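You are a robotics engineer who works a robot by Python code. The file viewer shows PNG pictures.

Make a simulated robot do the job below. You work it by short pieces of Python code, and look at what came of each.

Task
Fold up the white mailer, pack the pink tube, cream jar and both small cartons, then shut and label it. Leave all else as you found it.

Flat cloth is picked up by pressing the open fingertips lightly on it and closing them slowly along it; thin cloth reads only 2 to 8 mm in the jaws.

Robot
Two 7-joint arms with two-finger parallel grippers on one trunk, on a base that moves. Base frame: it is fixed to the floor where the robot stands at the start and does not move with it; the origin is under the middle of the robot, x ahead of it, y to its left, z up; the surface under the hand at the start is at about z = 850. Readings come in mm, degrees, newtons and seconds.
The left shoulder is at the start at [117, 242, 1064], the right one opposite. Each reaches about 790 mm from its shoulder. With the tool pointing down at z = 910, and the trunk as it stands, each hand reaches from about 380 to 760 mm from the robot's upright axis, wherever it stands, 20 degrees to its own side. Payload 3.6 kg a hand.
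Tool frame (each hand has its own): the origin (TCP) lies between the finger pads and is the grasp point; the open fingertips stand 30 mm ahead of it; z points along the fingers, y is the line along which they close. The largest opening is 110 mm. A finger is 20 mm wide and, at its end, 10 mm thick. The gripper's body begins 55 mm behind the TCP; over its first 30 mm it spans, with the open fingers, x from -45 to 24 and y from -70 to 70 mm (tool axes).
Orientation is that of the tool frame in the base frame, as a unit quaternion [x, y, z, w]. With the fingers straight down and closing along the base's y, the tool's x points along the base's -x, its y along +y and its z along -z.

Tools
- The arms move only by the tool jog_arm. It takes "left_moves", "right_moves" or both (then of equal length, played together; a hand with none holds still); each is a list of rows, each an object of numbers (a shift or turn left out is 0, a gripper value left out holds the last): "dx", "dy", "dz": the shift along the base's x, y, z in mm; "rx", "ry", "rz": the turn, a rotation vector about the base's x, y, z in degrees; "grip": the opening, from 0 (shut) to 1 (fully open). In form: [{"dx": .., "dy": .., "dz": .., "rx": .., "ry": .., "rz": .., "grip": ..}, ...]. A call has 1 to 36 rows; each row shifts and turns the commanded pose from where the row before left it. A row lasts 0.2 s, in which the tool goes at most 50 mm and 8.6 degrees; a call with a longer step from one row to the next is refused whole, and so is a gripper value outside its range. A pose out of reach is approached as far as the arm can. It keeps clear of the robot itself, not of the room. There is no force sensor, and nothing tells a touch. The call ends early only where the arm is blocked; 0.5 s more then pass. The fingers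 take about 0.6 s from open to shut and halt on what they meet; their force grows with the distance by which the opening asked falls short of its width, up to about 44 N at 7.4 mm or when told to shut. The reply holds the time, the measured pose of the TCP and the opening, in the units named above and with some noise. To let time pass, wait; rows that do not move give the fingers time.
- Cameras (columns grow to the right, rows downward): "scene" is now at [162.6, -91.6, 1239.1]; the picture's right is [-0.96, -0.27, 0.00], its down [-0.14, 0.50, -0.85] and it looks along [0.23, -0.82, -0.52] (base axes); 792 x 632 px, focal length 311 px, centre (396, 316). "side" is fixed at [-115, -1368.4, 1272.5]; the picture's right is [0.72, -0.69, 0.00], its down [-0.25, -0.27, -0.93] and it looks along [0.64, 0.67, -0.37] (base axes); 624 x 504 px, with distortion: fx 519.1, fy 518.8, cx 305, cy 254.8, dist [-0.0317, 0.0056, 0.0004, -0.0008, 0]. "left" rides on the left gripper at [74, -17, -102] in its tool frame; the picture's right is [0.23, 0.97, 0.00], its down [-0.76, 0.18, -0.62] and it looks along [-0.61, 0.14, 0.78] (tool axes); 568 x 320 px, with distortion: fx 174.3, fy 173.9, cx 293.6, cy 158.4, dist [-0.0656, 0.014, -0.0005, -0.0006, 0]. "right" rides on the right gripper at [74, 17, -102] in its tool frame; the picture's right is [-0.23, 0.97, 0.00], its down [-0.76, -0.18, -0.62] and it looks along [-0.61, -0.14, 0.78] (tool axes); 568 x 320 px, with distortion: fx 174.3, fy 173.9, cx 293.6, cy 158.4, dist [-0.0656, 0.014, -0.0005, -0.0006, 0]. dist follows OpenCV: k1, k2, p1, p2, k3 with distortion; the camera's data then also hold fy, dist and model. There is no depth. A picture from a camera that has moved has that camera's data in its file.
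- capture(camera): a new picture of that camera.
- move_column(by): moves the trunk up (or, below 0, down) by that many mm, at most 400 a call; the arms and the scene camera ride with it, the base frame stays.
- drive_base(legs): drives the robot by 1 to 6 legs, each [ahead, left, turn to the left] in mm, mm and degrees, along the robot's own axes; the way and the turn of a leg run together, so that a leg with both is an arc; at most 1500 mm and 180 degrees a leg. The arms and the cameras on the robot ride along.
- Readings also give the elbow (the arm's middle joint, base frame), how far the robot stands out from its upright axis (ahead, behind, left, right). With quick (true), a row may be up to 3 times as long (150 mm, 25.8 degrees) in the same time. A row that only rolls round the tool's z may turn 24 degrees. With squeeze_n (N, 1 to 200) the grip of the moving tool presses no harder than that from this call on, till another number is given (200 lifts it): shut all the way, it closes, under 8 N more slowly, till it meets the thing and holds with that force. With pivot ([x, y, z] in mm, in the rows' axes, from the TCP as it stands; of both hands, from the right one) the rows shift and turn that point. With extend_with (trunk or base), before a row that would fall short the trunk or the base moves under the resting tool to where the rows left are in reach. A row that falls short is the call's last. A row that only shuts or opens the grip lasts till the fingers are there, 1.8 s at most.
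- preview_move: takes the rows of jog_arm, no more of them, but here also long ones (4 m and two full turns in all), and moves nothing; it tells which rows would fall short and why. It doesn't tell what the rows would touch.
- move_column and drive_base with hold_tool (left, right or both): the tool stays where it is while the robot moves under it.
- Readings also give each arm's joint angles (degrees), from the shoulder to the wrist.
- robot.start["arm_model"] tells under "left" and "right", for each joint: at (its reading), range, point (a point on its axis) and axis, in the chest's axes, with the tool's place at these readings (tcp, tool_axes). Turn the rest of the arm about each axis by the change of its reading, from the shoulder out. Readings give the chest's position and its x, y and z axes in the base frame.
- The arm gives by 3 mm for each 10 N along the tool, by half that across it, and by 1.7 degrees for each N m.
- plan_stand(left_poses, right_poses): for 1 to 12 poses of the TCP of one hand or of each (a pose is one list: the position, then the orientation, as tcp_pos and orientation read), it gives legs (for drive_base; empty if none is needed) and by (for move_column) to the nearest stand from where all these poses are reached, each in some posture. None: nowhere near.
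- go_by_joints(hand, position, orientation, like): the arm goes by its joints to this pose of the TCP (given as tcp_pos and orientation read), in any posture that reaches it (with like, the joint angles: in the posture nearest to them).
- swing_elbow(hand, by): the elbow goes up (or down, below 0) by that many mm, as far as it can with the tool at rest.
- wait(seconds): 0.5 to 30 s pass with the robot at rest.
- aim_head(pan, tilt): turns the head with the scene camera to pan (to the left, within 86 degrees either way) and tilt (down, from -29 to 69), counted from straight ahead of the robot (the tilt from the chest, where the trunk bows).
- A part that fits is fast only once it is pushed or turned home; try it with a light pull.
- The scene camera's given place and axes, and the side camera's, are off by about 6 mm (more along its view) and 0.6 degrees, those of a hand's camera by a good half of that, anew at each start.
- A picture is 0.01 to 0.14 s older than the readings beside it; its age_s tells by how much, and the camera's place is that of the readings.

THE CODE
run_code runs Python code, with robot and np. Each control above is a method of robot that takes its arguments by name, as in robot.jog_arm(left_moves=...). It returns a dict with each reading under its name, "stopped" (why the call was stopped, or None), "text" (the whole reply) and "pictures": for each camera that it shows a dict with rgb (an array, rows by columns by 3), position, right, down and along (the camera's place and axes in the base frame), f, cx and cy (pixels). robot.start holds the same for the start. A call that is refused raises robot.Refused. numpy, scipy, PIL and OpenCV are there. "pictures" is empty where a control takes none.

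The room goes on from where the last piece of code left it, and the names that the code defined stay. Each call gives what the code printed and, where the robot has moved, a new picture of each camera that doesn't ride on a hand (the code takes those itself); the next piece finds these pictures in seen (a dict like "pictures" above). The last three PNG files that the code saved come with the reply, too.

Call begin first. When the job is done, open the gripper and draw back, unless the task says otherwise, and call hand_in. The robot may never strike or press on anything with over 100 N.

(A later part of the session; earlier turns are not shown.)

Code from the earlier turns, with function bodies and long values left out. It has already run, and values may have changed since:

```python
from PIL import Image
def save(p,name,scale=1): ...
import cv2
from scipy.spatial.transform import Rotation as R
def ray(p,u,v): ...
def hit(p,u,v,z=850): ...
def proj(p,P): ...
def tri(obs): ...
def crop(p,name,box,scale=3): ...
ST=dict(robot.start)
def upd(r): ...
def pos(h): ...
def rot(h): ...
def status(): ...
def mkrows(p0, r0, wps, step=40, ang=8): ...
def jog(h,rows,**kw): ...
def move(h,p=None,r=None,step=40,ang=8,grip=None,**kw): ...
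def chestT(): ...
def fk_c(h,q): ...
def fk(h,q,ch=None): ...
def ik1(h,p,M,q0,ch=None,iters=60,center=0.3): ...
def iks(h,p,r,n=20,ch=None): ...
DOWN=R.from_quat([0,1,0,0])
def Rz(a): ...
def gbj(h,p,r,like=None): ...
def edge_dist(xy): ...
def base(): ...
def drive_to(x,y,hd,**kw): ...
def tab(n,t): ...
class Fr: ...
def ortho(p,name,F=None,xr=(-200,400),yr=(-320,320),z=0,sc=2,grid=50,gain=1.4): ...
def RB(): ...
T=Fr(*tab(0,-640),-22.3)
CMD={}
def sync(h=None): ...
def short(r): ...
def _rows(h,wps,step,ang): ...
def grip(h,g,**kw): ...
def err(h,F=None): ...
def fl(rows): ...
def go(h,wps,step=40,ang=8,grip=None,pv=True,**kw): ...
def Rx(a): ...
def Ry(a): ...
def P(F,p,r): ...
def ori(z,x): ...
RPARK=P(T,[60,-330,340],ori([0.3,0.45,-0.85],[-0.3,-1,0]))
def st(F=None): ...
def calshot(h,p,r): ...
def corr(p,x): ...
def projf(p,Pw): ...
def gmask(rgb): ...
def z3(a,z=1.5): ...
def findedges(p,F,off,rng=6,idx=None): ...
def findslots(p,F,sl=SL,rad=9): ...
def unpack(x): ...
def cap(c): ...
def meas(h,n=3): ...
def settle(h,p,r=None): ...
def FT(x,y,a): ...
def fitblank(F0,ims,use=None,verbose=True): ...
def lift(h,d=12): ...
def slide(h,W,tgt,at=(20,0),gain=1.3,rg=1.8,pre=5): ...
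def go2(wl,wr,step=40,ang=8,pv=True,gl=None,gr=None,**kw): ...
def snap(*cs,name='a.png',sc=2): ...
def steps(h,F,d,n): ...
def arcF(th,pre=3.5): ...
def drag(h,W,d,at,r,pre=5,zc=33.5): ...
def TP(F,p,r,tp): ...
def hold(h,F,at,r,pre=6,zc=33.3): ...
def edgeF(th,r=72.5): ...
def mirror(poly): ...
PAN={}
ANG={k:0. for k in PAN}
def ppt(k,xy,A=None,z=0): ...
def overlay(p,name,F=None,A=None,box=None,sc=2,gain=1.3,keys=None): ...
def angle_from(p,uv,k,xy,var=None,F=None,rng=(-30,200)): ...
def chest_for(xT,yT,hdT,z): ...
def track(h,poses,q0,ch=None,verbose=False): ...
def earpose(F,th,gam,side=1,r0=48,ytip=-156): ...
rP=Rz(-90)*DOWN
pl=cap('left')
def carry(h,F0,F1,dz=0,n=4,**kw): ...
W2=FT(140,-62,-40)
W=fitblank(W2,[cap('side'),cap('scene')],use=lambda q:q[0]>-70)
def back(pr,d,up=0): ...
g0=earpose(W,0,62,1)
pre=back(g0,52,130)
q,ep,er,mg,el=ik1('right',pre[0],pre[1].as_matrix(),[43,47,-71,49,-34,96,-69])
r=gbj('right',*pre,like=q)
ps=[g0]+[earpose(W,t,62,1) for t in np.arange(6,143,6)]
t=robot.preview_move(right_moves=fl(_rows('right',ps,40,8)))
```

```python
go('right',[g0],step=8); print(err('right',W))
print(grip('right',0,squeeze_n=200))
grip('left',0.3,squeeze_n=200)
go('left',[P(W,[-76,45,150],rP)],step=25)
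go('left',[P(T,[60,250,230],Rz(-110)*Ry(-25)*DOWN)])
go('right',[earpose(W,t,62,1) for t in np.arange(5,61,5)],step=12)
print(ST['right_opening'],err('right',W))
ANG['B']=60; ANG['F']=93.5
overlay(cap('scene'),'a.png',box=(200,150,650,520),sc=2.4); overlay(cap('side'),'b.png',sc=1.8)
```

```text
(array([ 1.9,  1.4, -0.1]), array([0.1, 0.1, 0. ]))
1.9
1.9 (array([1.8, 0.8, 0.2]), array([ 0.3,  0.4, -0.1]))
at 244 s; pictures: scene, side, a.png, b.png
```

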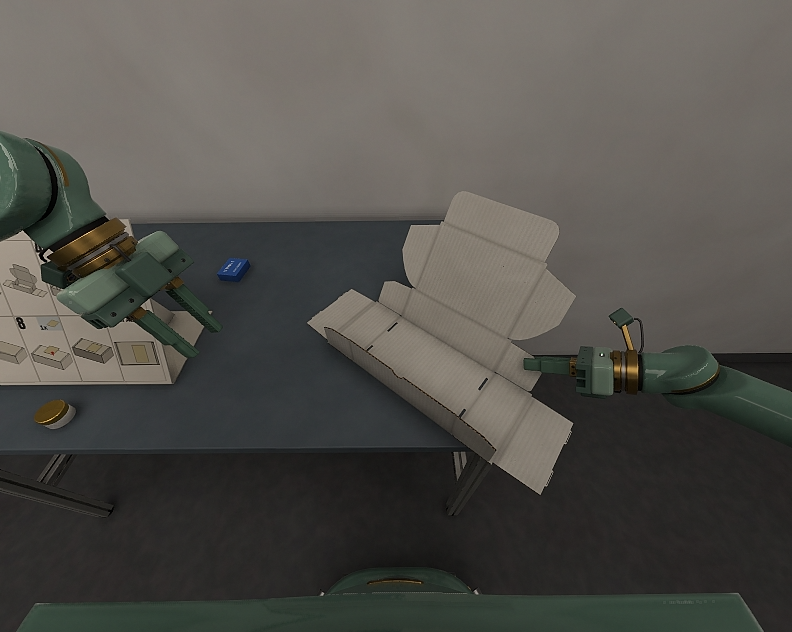

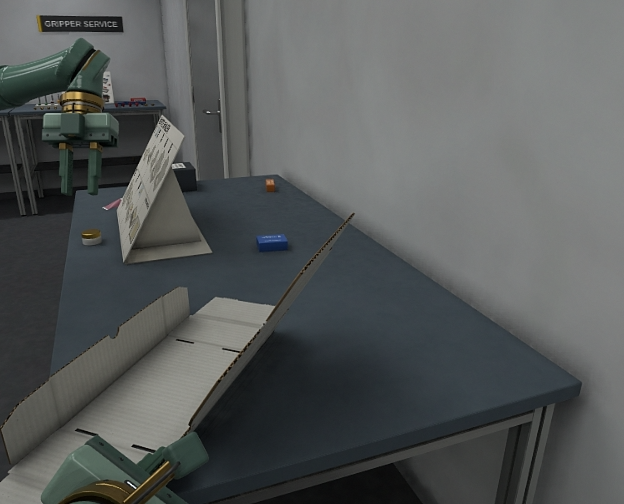

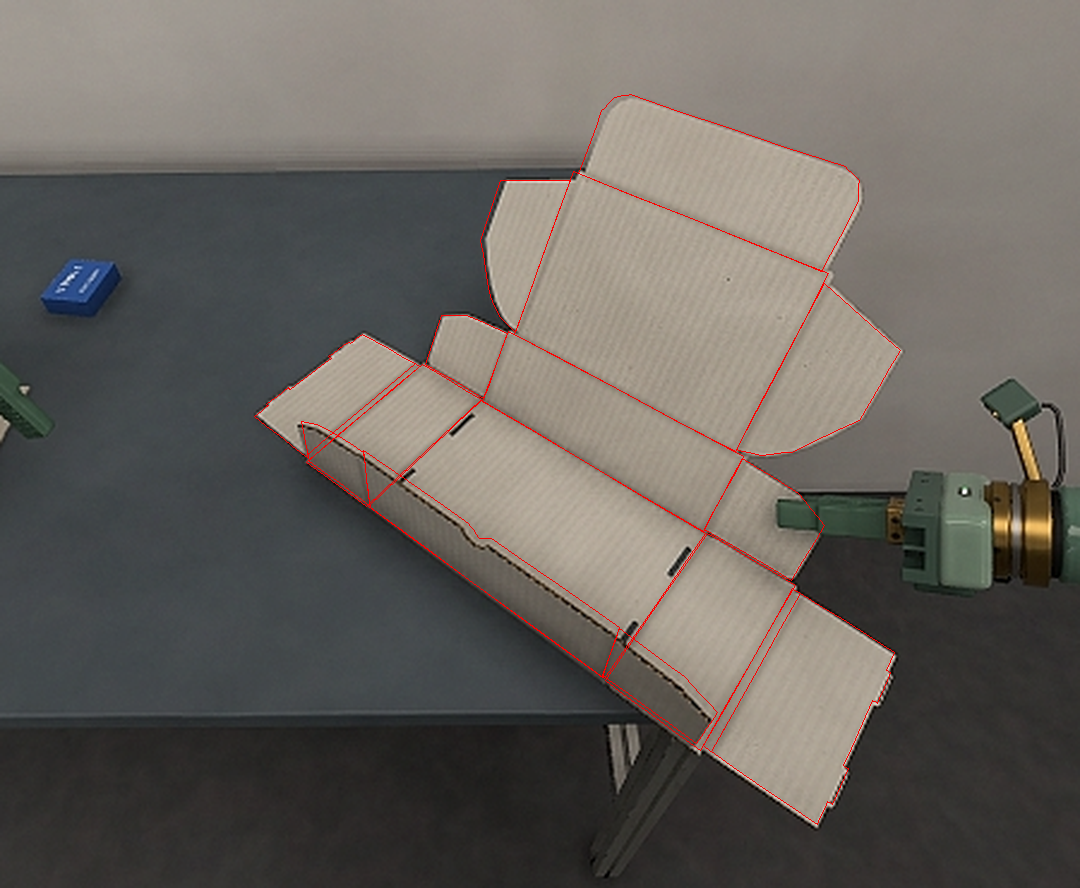

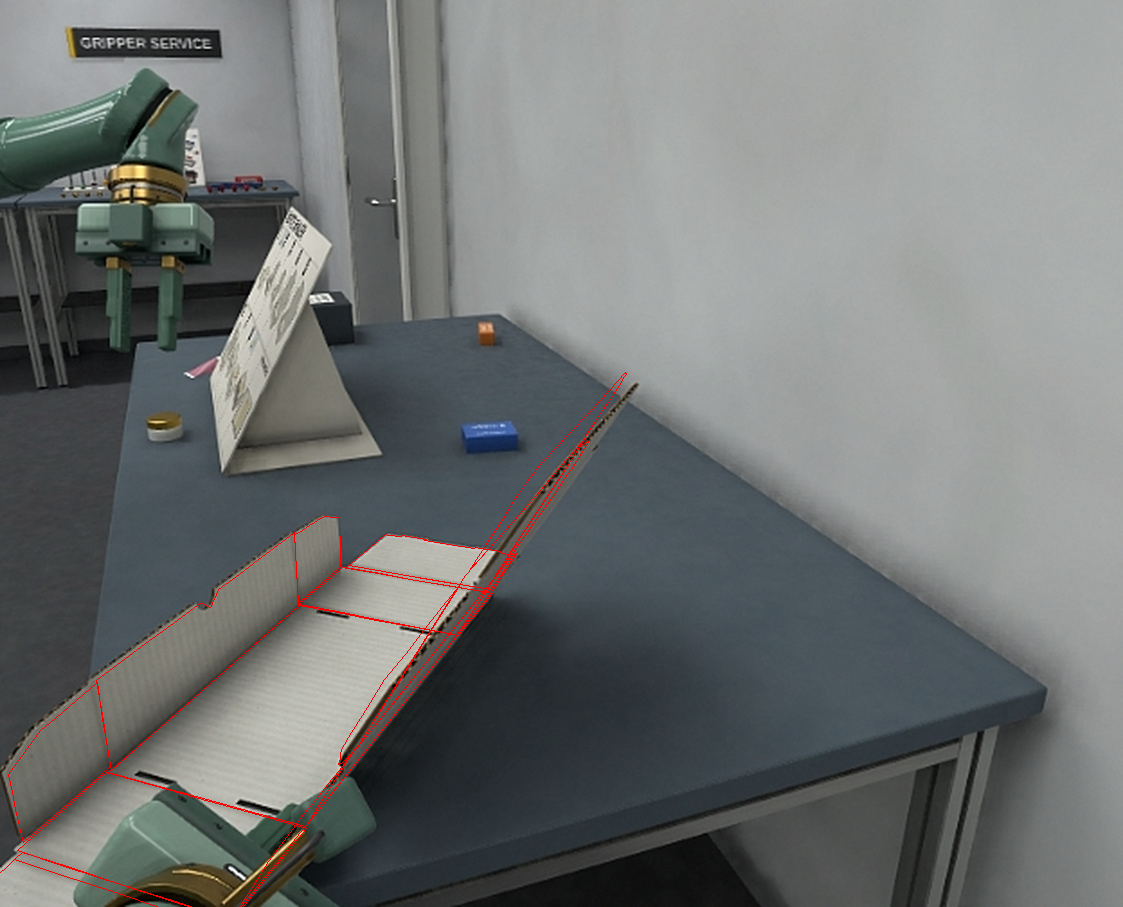

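```python
go('right',[earpose(W,t,62,1) for t in np.arange(65,121,5)],step=12)
ANG['B']=120; p1=overlay(cap('side'),None,box=(0,150,400,504),sc=1.8)
go('right',[earpose(W,t,62,1) for t in np.arange(123,142,3)],step=12)
print(ST['right_opening'],err('right',W))
ANG['B']=141; ANG['F']=90; p2=overlay(cap('side'),None,box=(0,150,400,504),sc=1.8)
Image.fromarray(np.hstack([p1,p2])).save('a.png')
overlay(cap('scene'),'b.png',box=(200,150,650,560),sc=2.2); overlay(cap('left'),'c.png')
```

```text
2.0 (array([1.1, 0.1, 2.2]), array([ 0.1,  0.9, -0.2]))
at 249 s; pictures: scene, side, a.png, b.png, c.png
```

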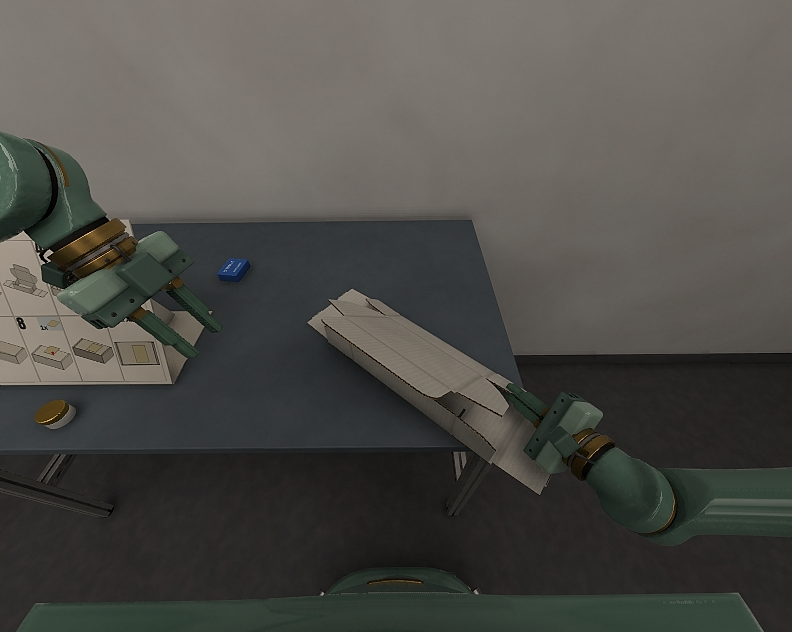

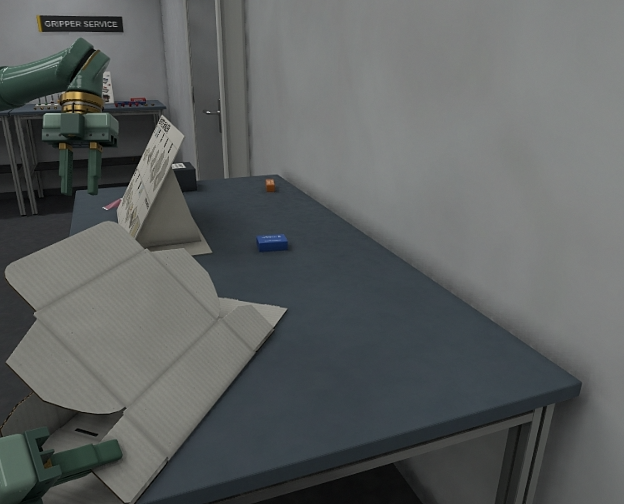

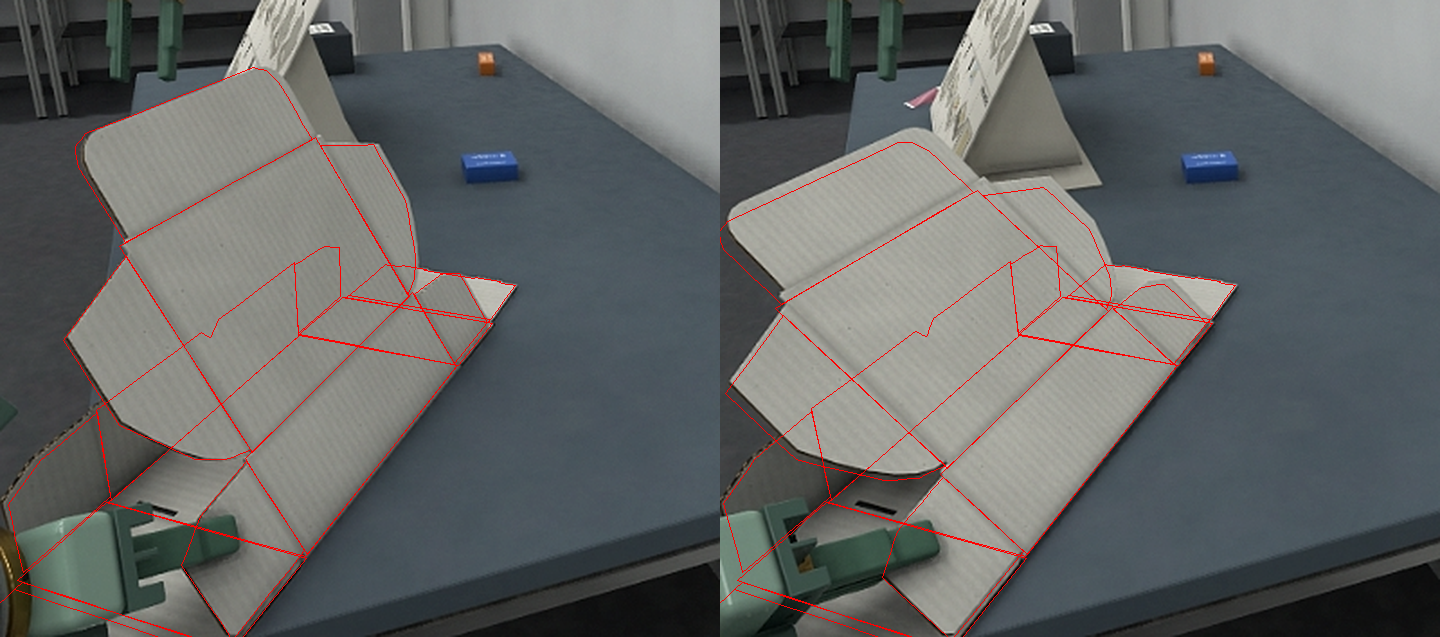

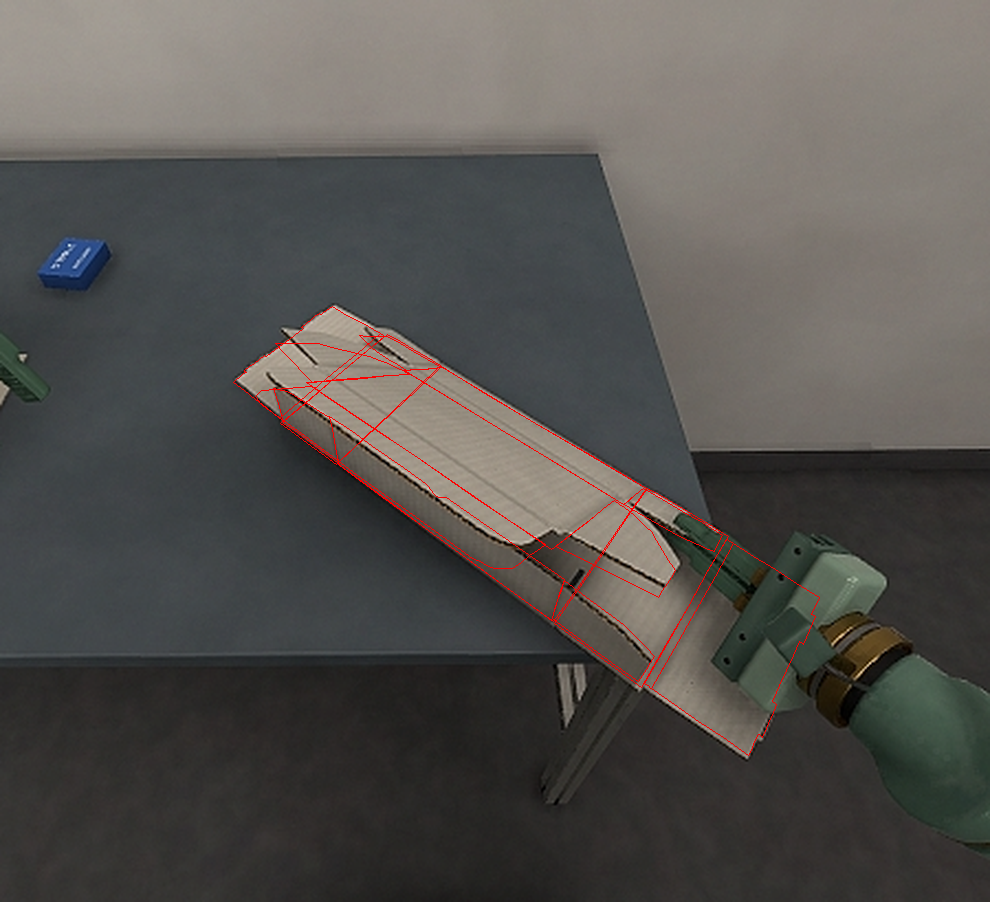

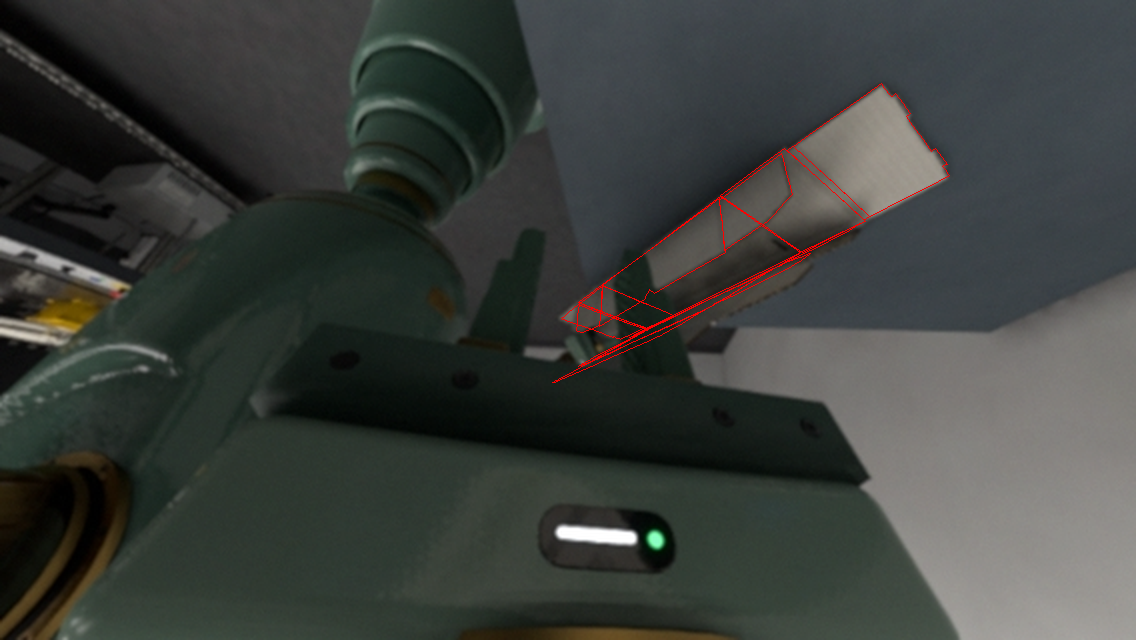

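```python
go('right',[earpose(W,t,62,1) for t in (143,145)],step=6)
go('right',[earpose(W,t,62,1) for t in np.arange(140,92,-6)]+[earpose(W,92,62,1)],step=12)
grip('right',0.35)
go('right',[back(earpose(W,92,62,1),55)],step=15)
ANG['B']=92
ps=cap('side'); overlay(ps,'a.png',box=(0,100,400,504),sc=2.4); overlay(cap('scene'),'b.png',box=(200,150,650,560),sc=2.2); overlay(cap('right'),'c.png')
```

```text
at 254 s; pictures: scene, side, a.png, b.png, c.png
```

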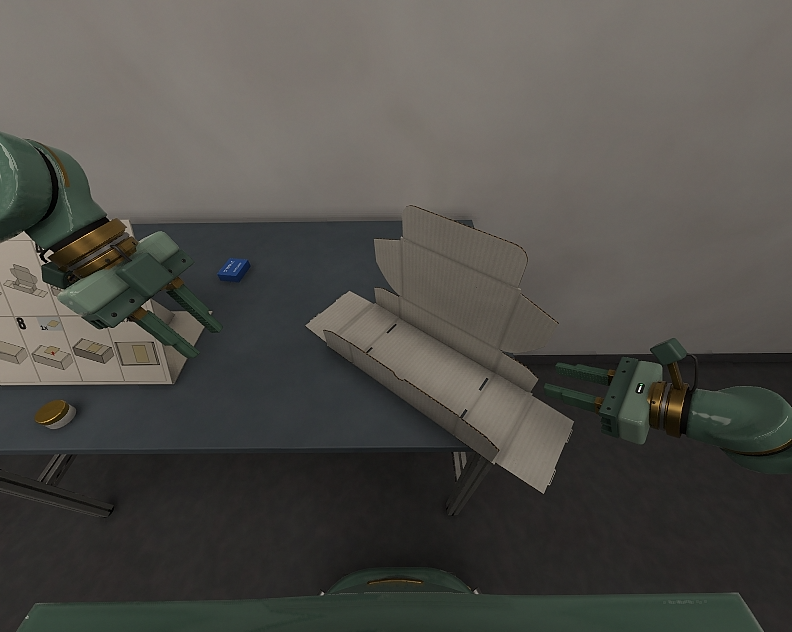

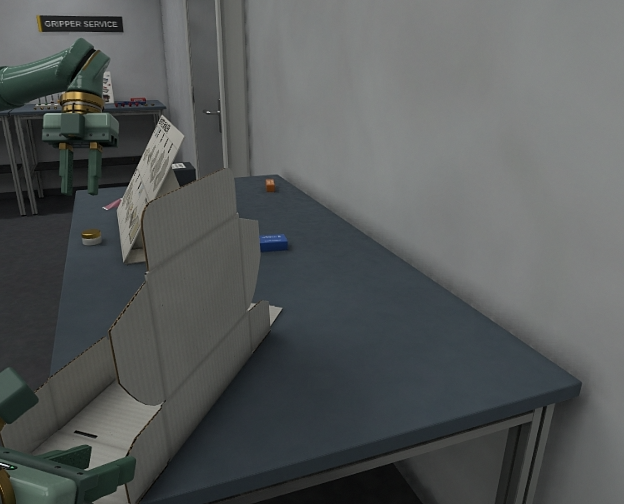

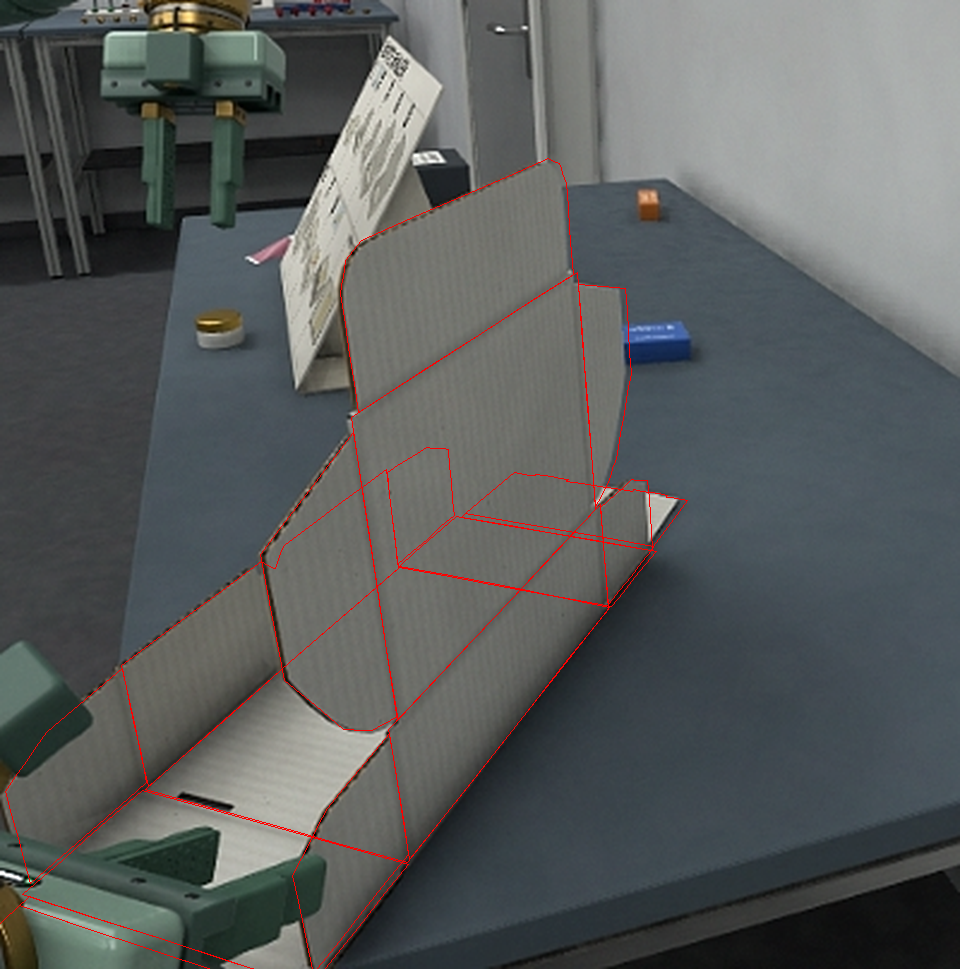

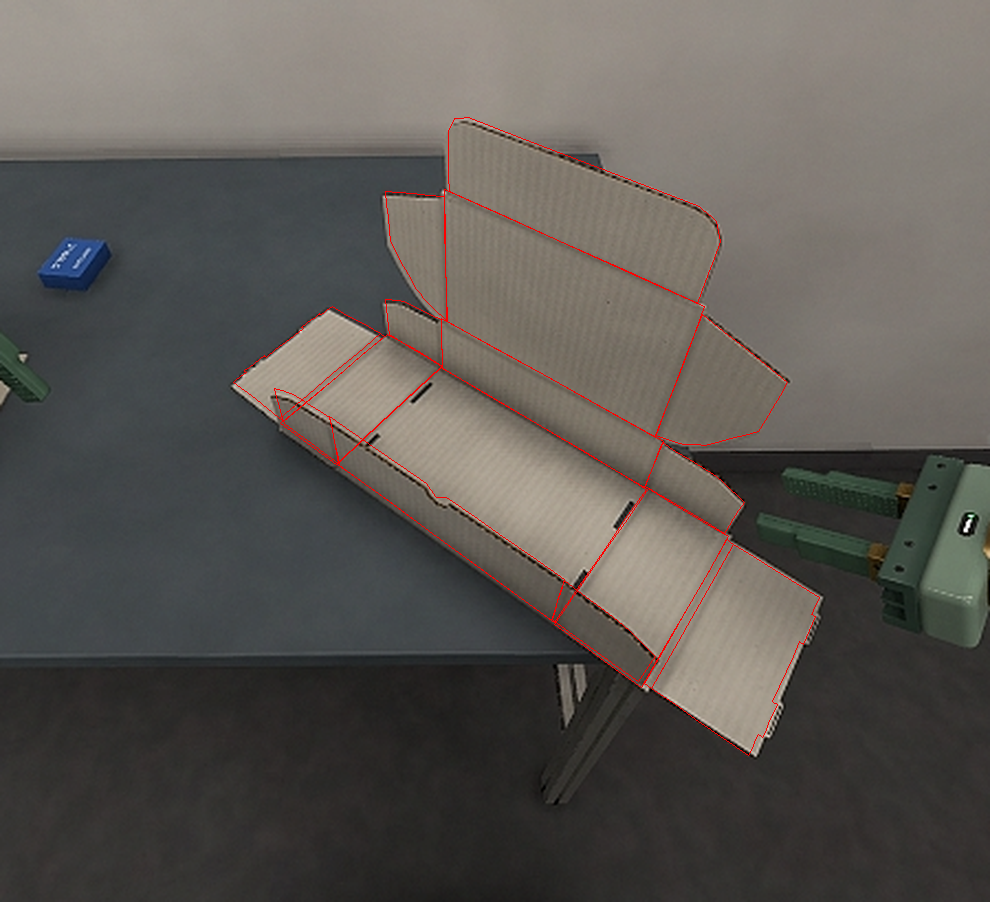

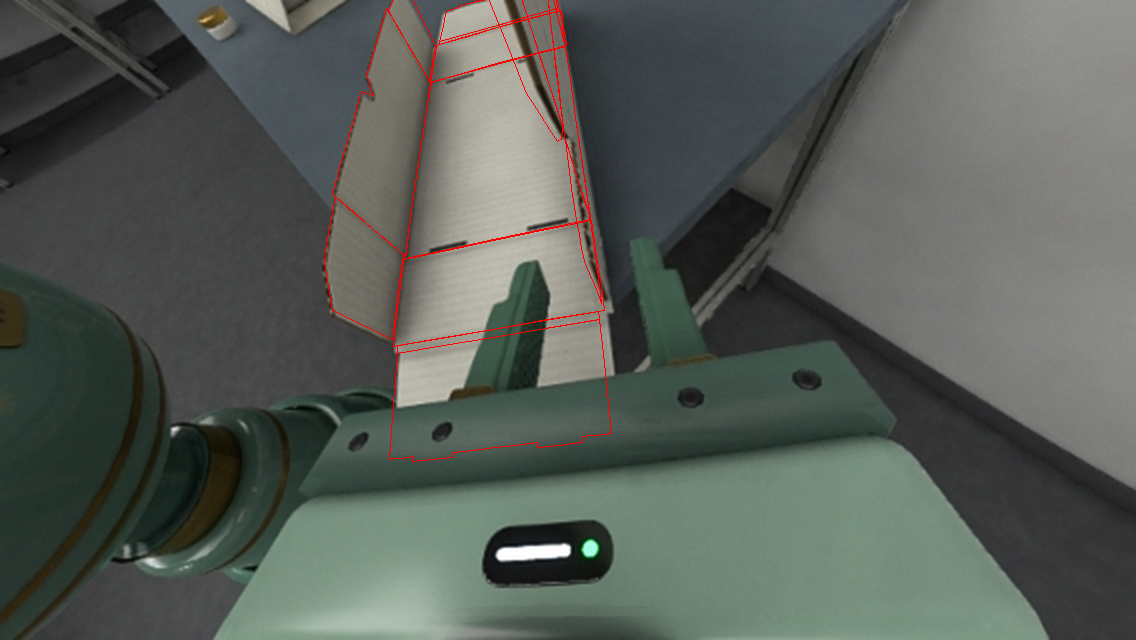

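```python
ANG['B']=91
side_only=lambda q: abs(q[0])<75 and abs(q[1])>195
W=fitblank(W,[cap('side'),cap('scene'),cap('right')],use=lambda q: abs(q[0])<75 and q[1]>195)
p,r=CMD['right']; go('right',[(p+T.R.apply([-40,-40,120]),r)])
go('left',[P(W,[-76.5,45,140],rP)])
settle('left',*P(W,[-76.5,45,120],rP))
go('left',[P(W,[-76.5,45,60],rP)],step=15)
print(grip('left',0,squeeze_n=25))
W2=FT(135,-3,0)
carry('left',W,W2,step=10,ang=3)
W=fitblank(W2,[cap('side'),cap('scene')],use=side_only)
grip('left',0.3,squeeze_n=200)
go('left',[P(W,[-76.5,45,140],rP)],step=25)
overlay(cap('scene'),'a.png',box=(200,150,650,520),sc=2.4); overlay(cap('side'),'b.png',box=(0,100,400,504),sc=2.4); st(W)
```

```text
blank at T [137.4 -61.4] -39.2 [(9, 2), (19, 4), (5, 4)] med 0.31
2.7
blank at T [133.   -2.8] -0.45 [(21, 4), (32, 3)] med 0.25
left tcp [-78.4  44.  141.4] z [ 0.  0. -1.] x [0. 1. 0.] open 32.5 J [  90   23  -90  112  118 -109   34] err [-1.9 -1.   1.4] [ 0.  -0.2 -0.2]
right tcp [-123.5 -324.   210.3] z [ 0.58  0.67 -0.47] x [0.27 0.38 0.88] open 39.2 J [-60  63  57 136 -76  43 -61] err [-0.8 -0.9  0.1] [ 0.1 -0.1 -0. ]
chest [-427.   -5.  375.] t 266.0
at 266 s; pictures: scene, side, a.png, b.png
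```

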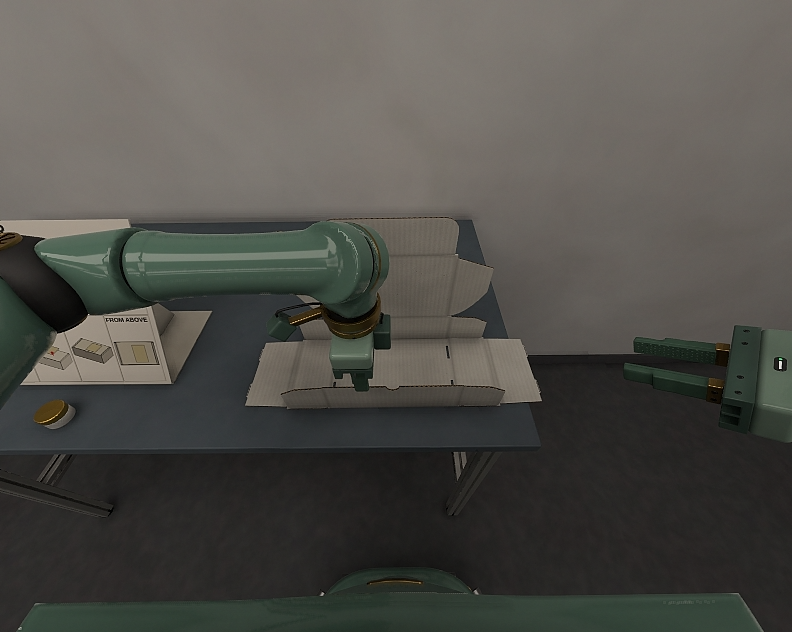

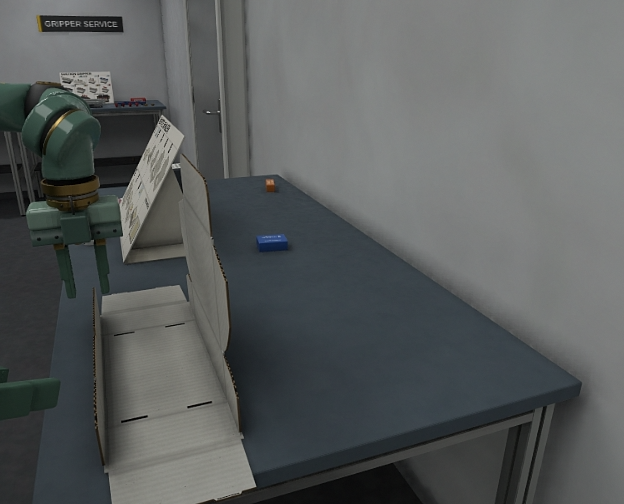

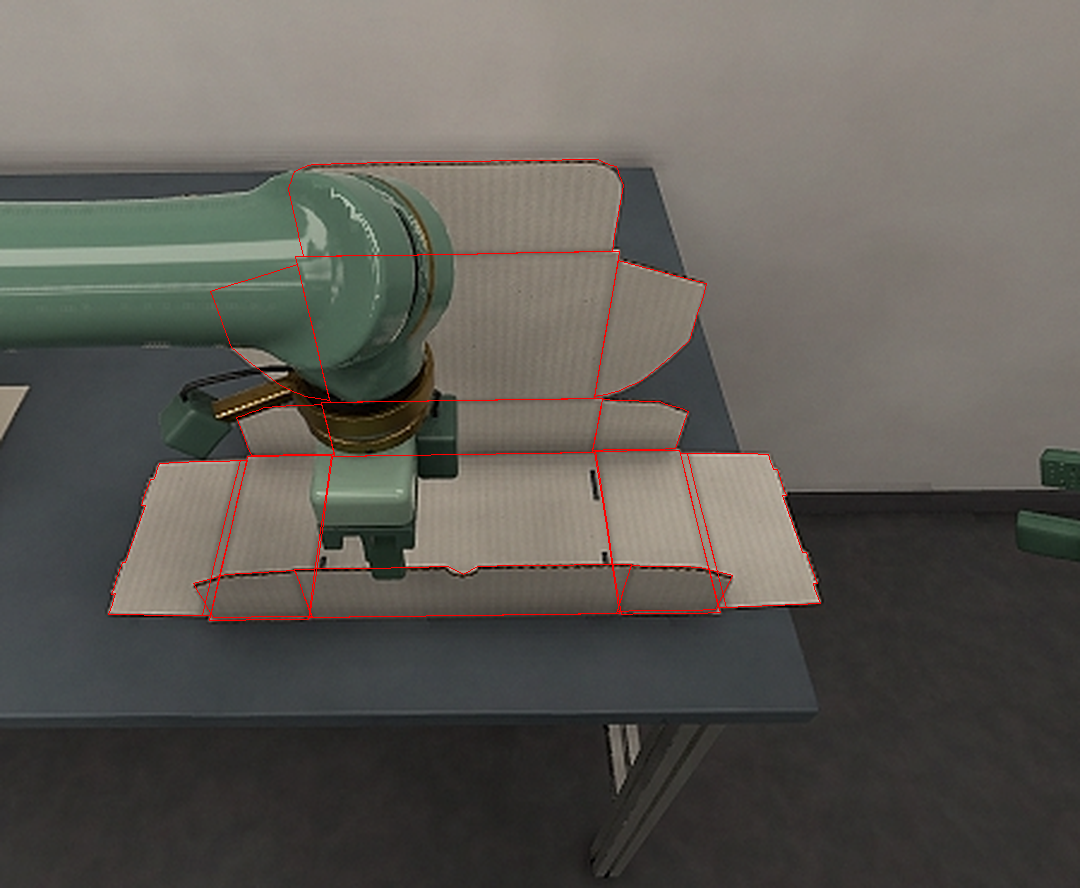

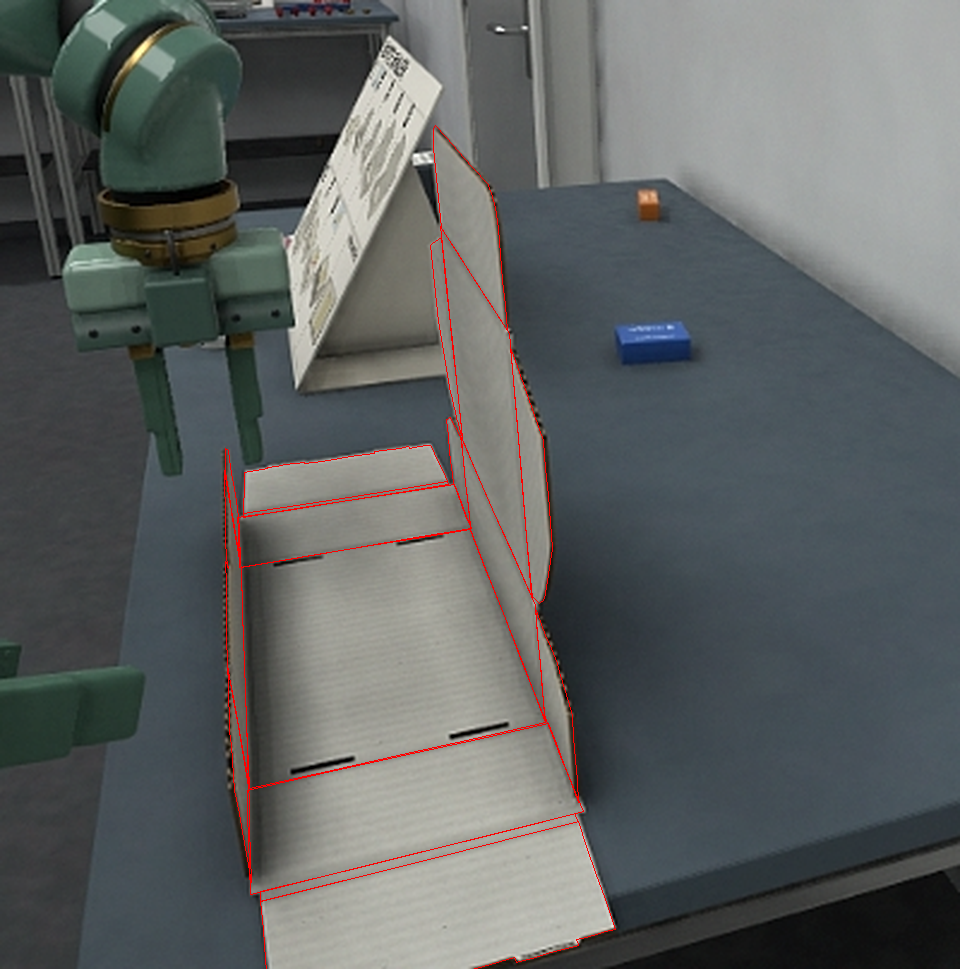

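```python
from matplotlib.path import Path as _P
```

```text
Traceback (most recent call last):
  File "code50", line 2, in <module>
    from matplotlib.path import Path as _P
ModuleNotFoundError: No module named 'matplotlib'
at 266 s; pictures: none, as the robot has not moved
```

```python
SAMP={}
for k,v in PAN.items():
    poly=np.array(v[3],'f'); lo=poly.min(0);hi=poly.max(0)
    g=np.array([(x,y) for x in np.arange(lo[0],hi[0]+.1,5) for y in np.arange(lo[1],hi[1]+.1,5) if cv2.pointPolygonTest(poly,(float(x),float(y)),False)>=0])
    q=np.vstack([poly,poly[:1]]); e=np.vstack([np.linspace(a,b,int(np.linalg.norm(b-a)/3)+2) for a,b in zip(q[:-1],q[1:])])
    SAMP[k]=np.vstack([g,e])
def gboxes(h,op):
    o=op/2; cy=-17 if h=='left' else 17
    return {'tipA':((-10,o,0),(10,o+10,30)),'tipB':((-10,-o-10,0),(10,-o,30)),'fA':((-10,o,-60),(10,o+15,0)),'fB':((-10,-o-15,-60),(10,-o,0)),
     'rail':((-22,-max(54,o+17),-82),(22,max(54,o+17),-55)),'body':((-25,-59,-116),(25,59,-80)),'blk':((-46,-19,-114),(-24,19,-68)),
     'wrist':((-42,-42,-160),(42,42,-114)),'w2':((-50,-50,-235),(50,50,-160)),'cam':((60,cy-22,-135),(104,cy+22,-90)),'camarm':((30,min(0,cy)-8,-140),(70,max(0,cy)+8,-110))}
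def bdist(Pl,lo,hi):
    d=np.maximum(np.array(lo)-Pl,Pl-np.array(hi)); return (np.linalg.norm(np.maximum(d,0),axis=1)+np.minimum(d.max(1),0)).min()
def clear(h,pr,op,A=None,F=None,skip=(),thr=12):
    F=F or W; p,r=pr; out=[]; G=gboxes(h,op)
    for k in PAN:
        Pl=r.inv().apply(F.w(ppt(k,SAMP[k],A))-p)
        for n,(lo,hi) in G.items():
            if (k,n[:1]) in skip or (k,'*') in skip: continue
            d=bdist(Pl,lo,hi)
            if d<thr: out.append((k,n,int(round(d))))
    for n,(lo,hi) in G.items():
        c=np.array([[x,y,z] for x in(lo[0],hi[0]) for y in(lo[1],hi[1]) for z in(lo[2],hi[2])]); c=T.l(r.apply(c)+p)
        on=(c[:,0]>-17)&(c[:,1]>-251)
        if on.any() and c[on,2].min()<thr and n[:3]!='tip': out.append(('table',n,int(c[on,2].min())))
    return out
def support(r,dirn,op=0,which='both'):
    """tool point of the fingertip end face that lies farthest along dirn (frame of r)"""
    o=op/2; ys={'both':(-o-10,o+10),'A':(o,o+10),'B':(-o-10,-o)}[which]
    c=np.array([[x,y,30] for x in(-10,10) for y in ys]); return (r.apply(c)@dirn).max()
def earpath(key,al,rr=50,zt=16,gap=0):
    sx=1 if key[0]=='B' else -1; sy=1 if key[1]=='L' else -1
    a=np.radians(al); d=np.array([-sx*np.sin(a),sy*np.cos(a),0]); n=np.array([sx*np.cos(a),sy*np.sin(a),0])
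    if sx==1:
        tilt=np.interp(al,[0,70,135],[42,40,36]); az=np.interp(al,[0,50,135],[8,5,-32])
    else:
        tilt=np.interp(al,[0,135],[22,22]); az=np.interp(al,[0,135],[-25,0])
    out=np.array([np.sin(np.radians(az)),sy*np.cos(np.radians(az)),0]); t=np.radians(tilt)
    r=ori(-out*np.sin(t)+[0,0,-np.cos(t)],out)
    c=np.array([76*sx,114*sy,zt])+rr*d   # fingertip centre on the inner face; now shift out along n
    s=support(r,-n)-(r.apply([0,0,30])@-n)
    return TP(W,c+n*(s+2.7+gap),r,[0,0,30])
for key,h in(('BR','right'),('FR','right')):
    for al in(-12,0,30,60,90,110,135):
        A=dict(ANG);A[key]=max(al,0)
        if key=='FR':A['BR']=86
        print(key,al,clear(h,earpath(key,al),0,A,skip=[(key,'t')]))
for key in('BR','FR'):
    ps=[earpath(key,a) for a in range(-12,140,12)]
    for q,mg,el in iks('right',*ps[0],8): 
        w,o=track('right',ps,q); print(key,round(w),q.round(),o[-1].round())
```

```text
BR -12 [('BR', 'fA', 11)]
BR 0 [('BR', 'fA', 2), ('SR', 'tipA', 9)]
BR 30 [('BR', 'fA', 11), ('SR', 'tipA', 8), ('SR', 'tipB', 8)]
BR 60 [('SR', 'tipA', 9), ('SR', 'tipB', 9)]
BR 90 [('SR', 'tipA', 9), ('SR', 'tipB', 9)]
BR 110 [('base', 'tipA', 9), ('base', 'tipB', 9), ('SR', 'tipA', 9), ('SR', 'tipB', 9)]
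BR 135 [('base', 'tipA', 9), ('base', 'tipB', 9), ('FR', 'cam', 4)]
FR -12 [('FR', 'fB', 12)]
FR 0 [('FR', 'fB', 3)]
FR 30 [('FR', 'fB', 8), ('SR', 'tipA', 11), ('SR', 'tipB', 11)]
FR 60 [('SR', 'tipA', 11), ('SR', 'tipB', 11)]
FR 90 [('SR', 'tipA', 11), ('SR', 'tipB', 11)]
FR 110 [('base', 'tipA', 12), ('base', 'tipB', 12), ('BR', 'fB', 12), ('FR', 'fA', 11), ('SR', 'tipA', 11), ('SR', 'tipB', 11)]
FR 135 [('base', 'tipA', 11), ('base', 'tipB', 11), ('FR', 'fA', 7)]
BR 20 [ 76.  31. -89.  53. -76.  79.  65.] [  45.   37.  -55.  104. -144.   72.  152.]
BR 40 [  56.   22.  -37.   52.  116. -106.  -53.] [ 40.  34. -48. 104.  76. -77.  10.]
BR -152 [ 61. -14.  52.  52. 112. 145.   4.] [116. -23. 147. 109. 104.  70.  13.]
BR -152 [  82.  -18.  103.   52.  -18. -122.  -96.] [ 116.  -23.  147.  109.  -37.  -70. -128.]
BR -53 [  97.   22. -145.   52. -158.  -67.  -97.] [ 104.   33. -135.  104. -128.   17. -146.]
FR 15 [ 31.  50. -47. 129.  83. -95.  23.] [ 59.  38. -70. 104.  97. -87.  -4.]
FR 10 [  7.   5.  -5. 129. 143. 152.  72.] [ 26.  -0. -13. 104. 143. 154.  52.]
FR 12 [  34.   52.  -51.  129. -152.   91.  150.] [  69.   40.  -83.  104. -125.   77.  131.]
FR -57 [ 106.   49. -136.  129. -135.   42. -162.] [ 105.   31. -130.  105.  -91.   38. -172.]
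at 266 s; pictures: none, as the robot has not moved
```

```python
def earpath(key,al,rr=50,zt=16,gap=0):
    sx=1 if key[0]=='B' else -1; sy=1 if key[1]=='L' else -1
    a=np.radians(al); d=np.array([-sx*np.sin(a),sy*np.cos(a),0]); n=np.array([sx*np.cos(a),sy*np.sin(a),0])
    if sx==1:
        tilt=np.interp(al,[0,70,135],[42,39,33]); az=np.interp(al,[0,50,135],[10,5,-26])
    else:
        tilt=np.interp(al,[0,135],[22,22]); az=np.interp(al,[0,135],[-25,0])
    out=np.array([np.sin(np.radians(az)),sy*np.cos(np.radians(az)),0]); t=np.radians(tilt)
    r=ori(-out*np.sin(t)+[0,0,-np.cos(t)],out)
    c=np.array([76*sx,114*sy,zt])+rr*d
    s=support(r,-n)-(r.apply([0,0,30])@-n)
    return TP(W,c+n*(s+2.7+gap),r,[0,0,30])
for al in(90,110,120,135):
    A=dict(ANG);A['BR']=al; print(al,clear('right',earpath('BR',al),0,A,skip=[('BR','t'),('SR','t'),('base','t')],thr=20))
go('left',[P(W,[-30,55,150],DOWN)],grip=0.65)
print(clear('left',P(W,[0,55,32],DOWN),72,skip=[('base','t')],thr=20))
go('left',[P(W,[-5,55,120],DOWN)])
hold('left',W,(-5,55),DOWN)
e0=earpath('BR',-14); pre=(e0[0]+W.R.apply([-20,-110,90]),e0[1])
q,ep,er,mg,el=ik1('right',pre[0],pre[1].as_matrix(),[56,22,-37,52,116,-106,-53]); print(q.round(),ep,mg)
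far=P(W,[-40,-380,260],W.R.inv()*e0[1]); q,ep,er,mg,el=ik1('right',far[0],far[1].as_matrix(),q); print(q.round(),ep,mg)
grip('right',0)
r=gbj('right',*far,like=q); short(r); sync('right'); st(W)
```

```text
90 [('BR', 'fA', 20), ('DR', 'body', 19)]
110 [('BR', 'fB', 20), ('DR', 'rail', 9), ('DR', 'body', 7)]
120 [('BR', 'fB', 18), ('DR', 'rail', 8), ('DR', 'body', 7)]
135 [('BR', 'fB', 16), ('FR', 'cam', 19), ('DR', 'rail', 7), ('DR', 'body', 7)]
[('SL', 'tipA', 16)]
hold [0.1 0.8 5.9]
[  63.   39.  -41.   60.  138. -121.  -46.] 1.7053025658242404e-13 25.811833482515055
[  75.   74.  -57.   89.  164. -120.  -39.] 10.378406841128971 0.0
left tcp [-4.4 55.6 33.2] z [ 0.  0. -1.] x [-1. -0. -0.] open 71.6 J [  87   18 -104   90  106  -87   99] err [0.6 0.6 5.9] [ 0.  -0.1  0. ]
right tcp [ -40.3 -379.   259.9] z [-0.12  0.66 -0.74] x [ 0.13 -0.73 -0.67] open 0.0 J [-24 125   7  90 -40  90  42] err [0. 0. 0.] [0. 0. 0.]
chest [-427.   -5.  369.] t 276.3
at 276 s; pictures: scene, side
```

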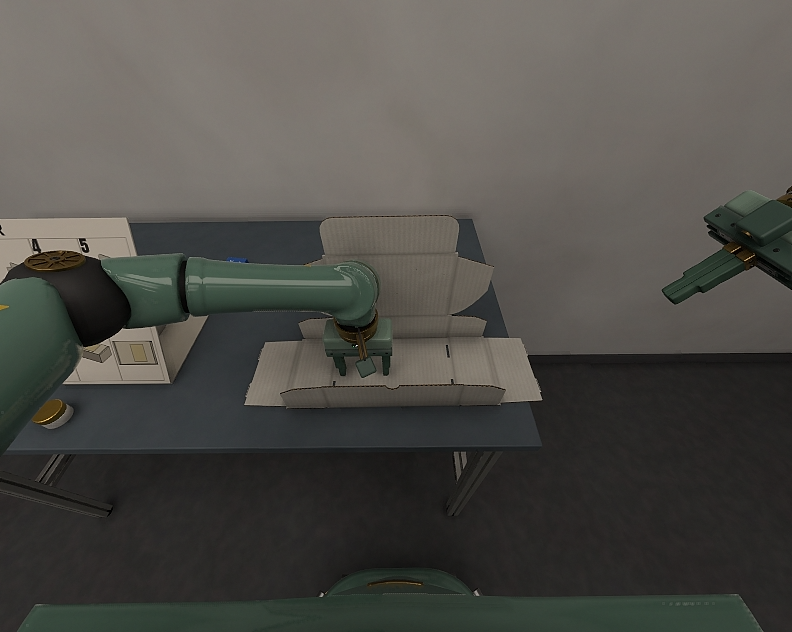

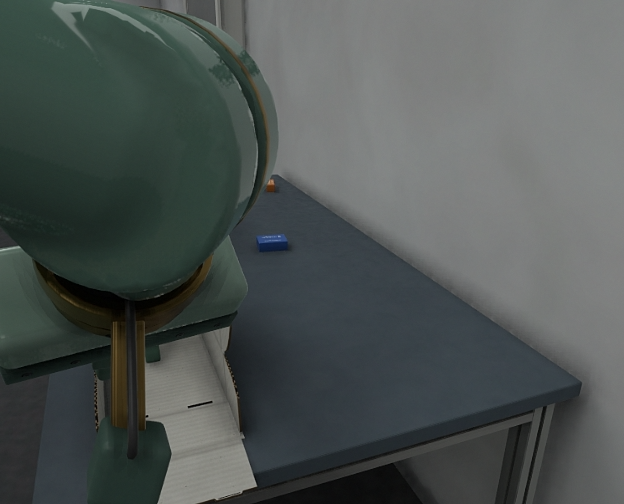

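```python
mid=P(W,[-20,-350,140],ori([0,0.45,-0.9],[0,-1,0]))
q,ep,er,mg,el=ik1('right',mid[0],mid[1].as_matrix(),[56,40,-45,90,116,-106,-30]); print(q.round(),ep,mg)
r=gbj('right',*mid,like=q); short(r); sync('right'); st(W)
```

```text
[  55.   69.  -48.   99.  132. -100.  -35.] 2.842170943040401e-14 32.1726084792293
left tcp [-4.5 55.6 33.2] z [ 0. -0. -1.] x [-1. -0. -0.] open 71.6 J [  87   18 -104   90  106  -87   99] err [0.5 0.6 5.9] [-0.1 -0.1  0. ]
right tcp [ -21.1 -349.4  140. ] z [ 0.    0.45 -0.89] x [-0.   -0.89 -0.45] open 0.0 J [  55   69  -48   99  132 -100  -35] err [0. 0. 0.] [0. 0. 0.]
chest [-427.   -5.  369.] t 280.6
at 281 s; pictures: scene, side
```

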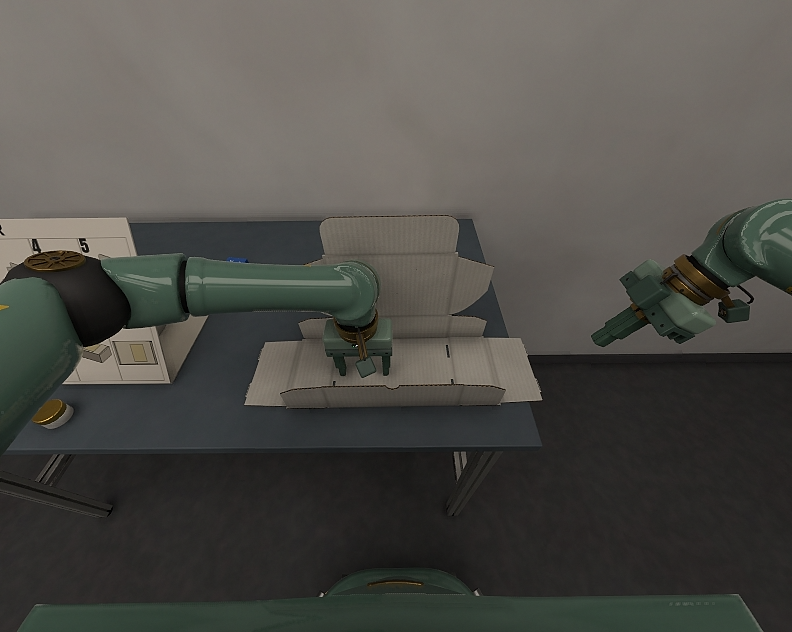

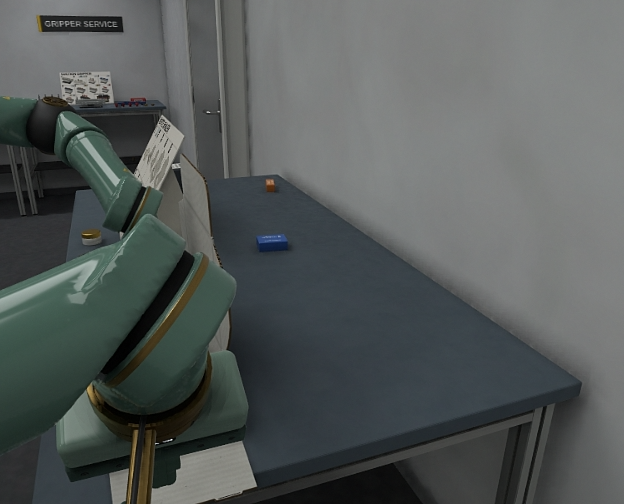

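```python
def sh(pr,d,F=None): F=F or W; return (pr[0]+F.R.apply(d),pr[1])
def pathclear(h,wps,op,A=None,skip=(),thr=8,F=None):
    p0,r0=CMD[h]; worst={}
    for p1,r1 in wps:
        n=max(2,int(np.linalg.norm(p1-p0)/20)+1); dv=(r1*r0.inv()).as_rotvec()
        for t in np.linspace(0,1,n+1)[1:]:
            for k,nm,d in clear(h,(p0+(p1-p0)*t,R.from_rotvec(dv*t)*r0),op,A,F,skip,thr): worst[(k,nm)]=min(d,worst.get((k,nm),99))
        p0,r0=p1,r1
    return worst
wp=[sh(e0,[0,-80,50]),sh(e0,[0,-20,12])]
print(pathclear('right',wp,0))
go('right',wp); settle('right',*e0)
go('right',[earpath('BR',a) for a in range(-5,46,10)],step=12)
ANG['BR']=45; o1=overlay(cap('scene'),None,box=(330,250,600,450),sc=2.7)
go('right',[earpath('BR',a) for a in range(50,91,10)],step=12)
ANG['BR']=90; o2=overlay(cap('scene'),None,box=(330,250,600,450),sc=2.7)
Image.fromarray(np.hstack([o1,o2])).save('a.png'); overlay(cap('right'),'b.png'); st(W)
```

```text
{}
left tcp [-5.1 55.7 33.2] z [ 0.  0. -1.] x [-1.  0.  0.] open 71.7 J [  87   18 -104   90  106  -87   99] err [-0.1  0.7  5.9] [ 0.   0.  -0.2]
right tcp [  23.6 -144.6   39.3] z [ 0.1   0.59 -0.8 ] x [-0.13 -0.79 -0.6 ] open 0.0 J [ 48  41 -54  95 102 -76 -22] err [ 0.7 -0.5 -0.6] [-0.2 -0.  -0.1]
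chest [-427.   -5.  372.] t 286.1
at 286 s; pictures: scene, side, a.png, b.png
```

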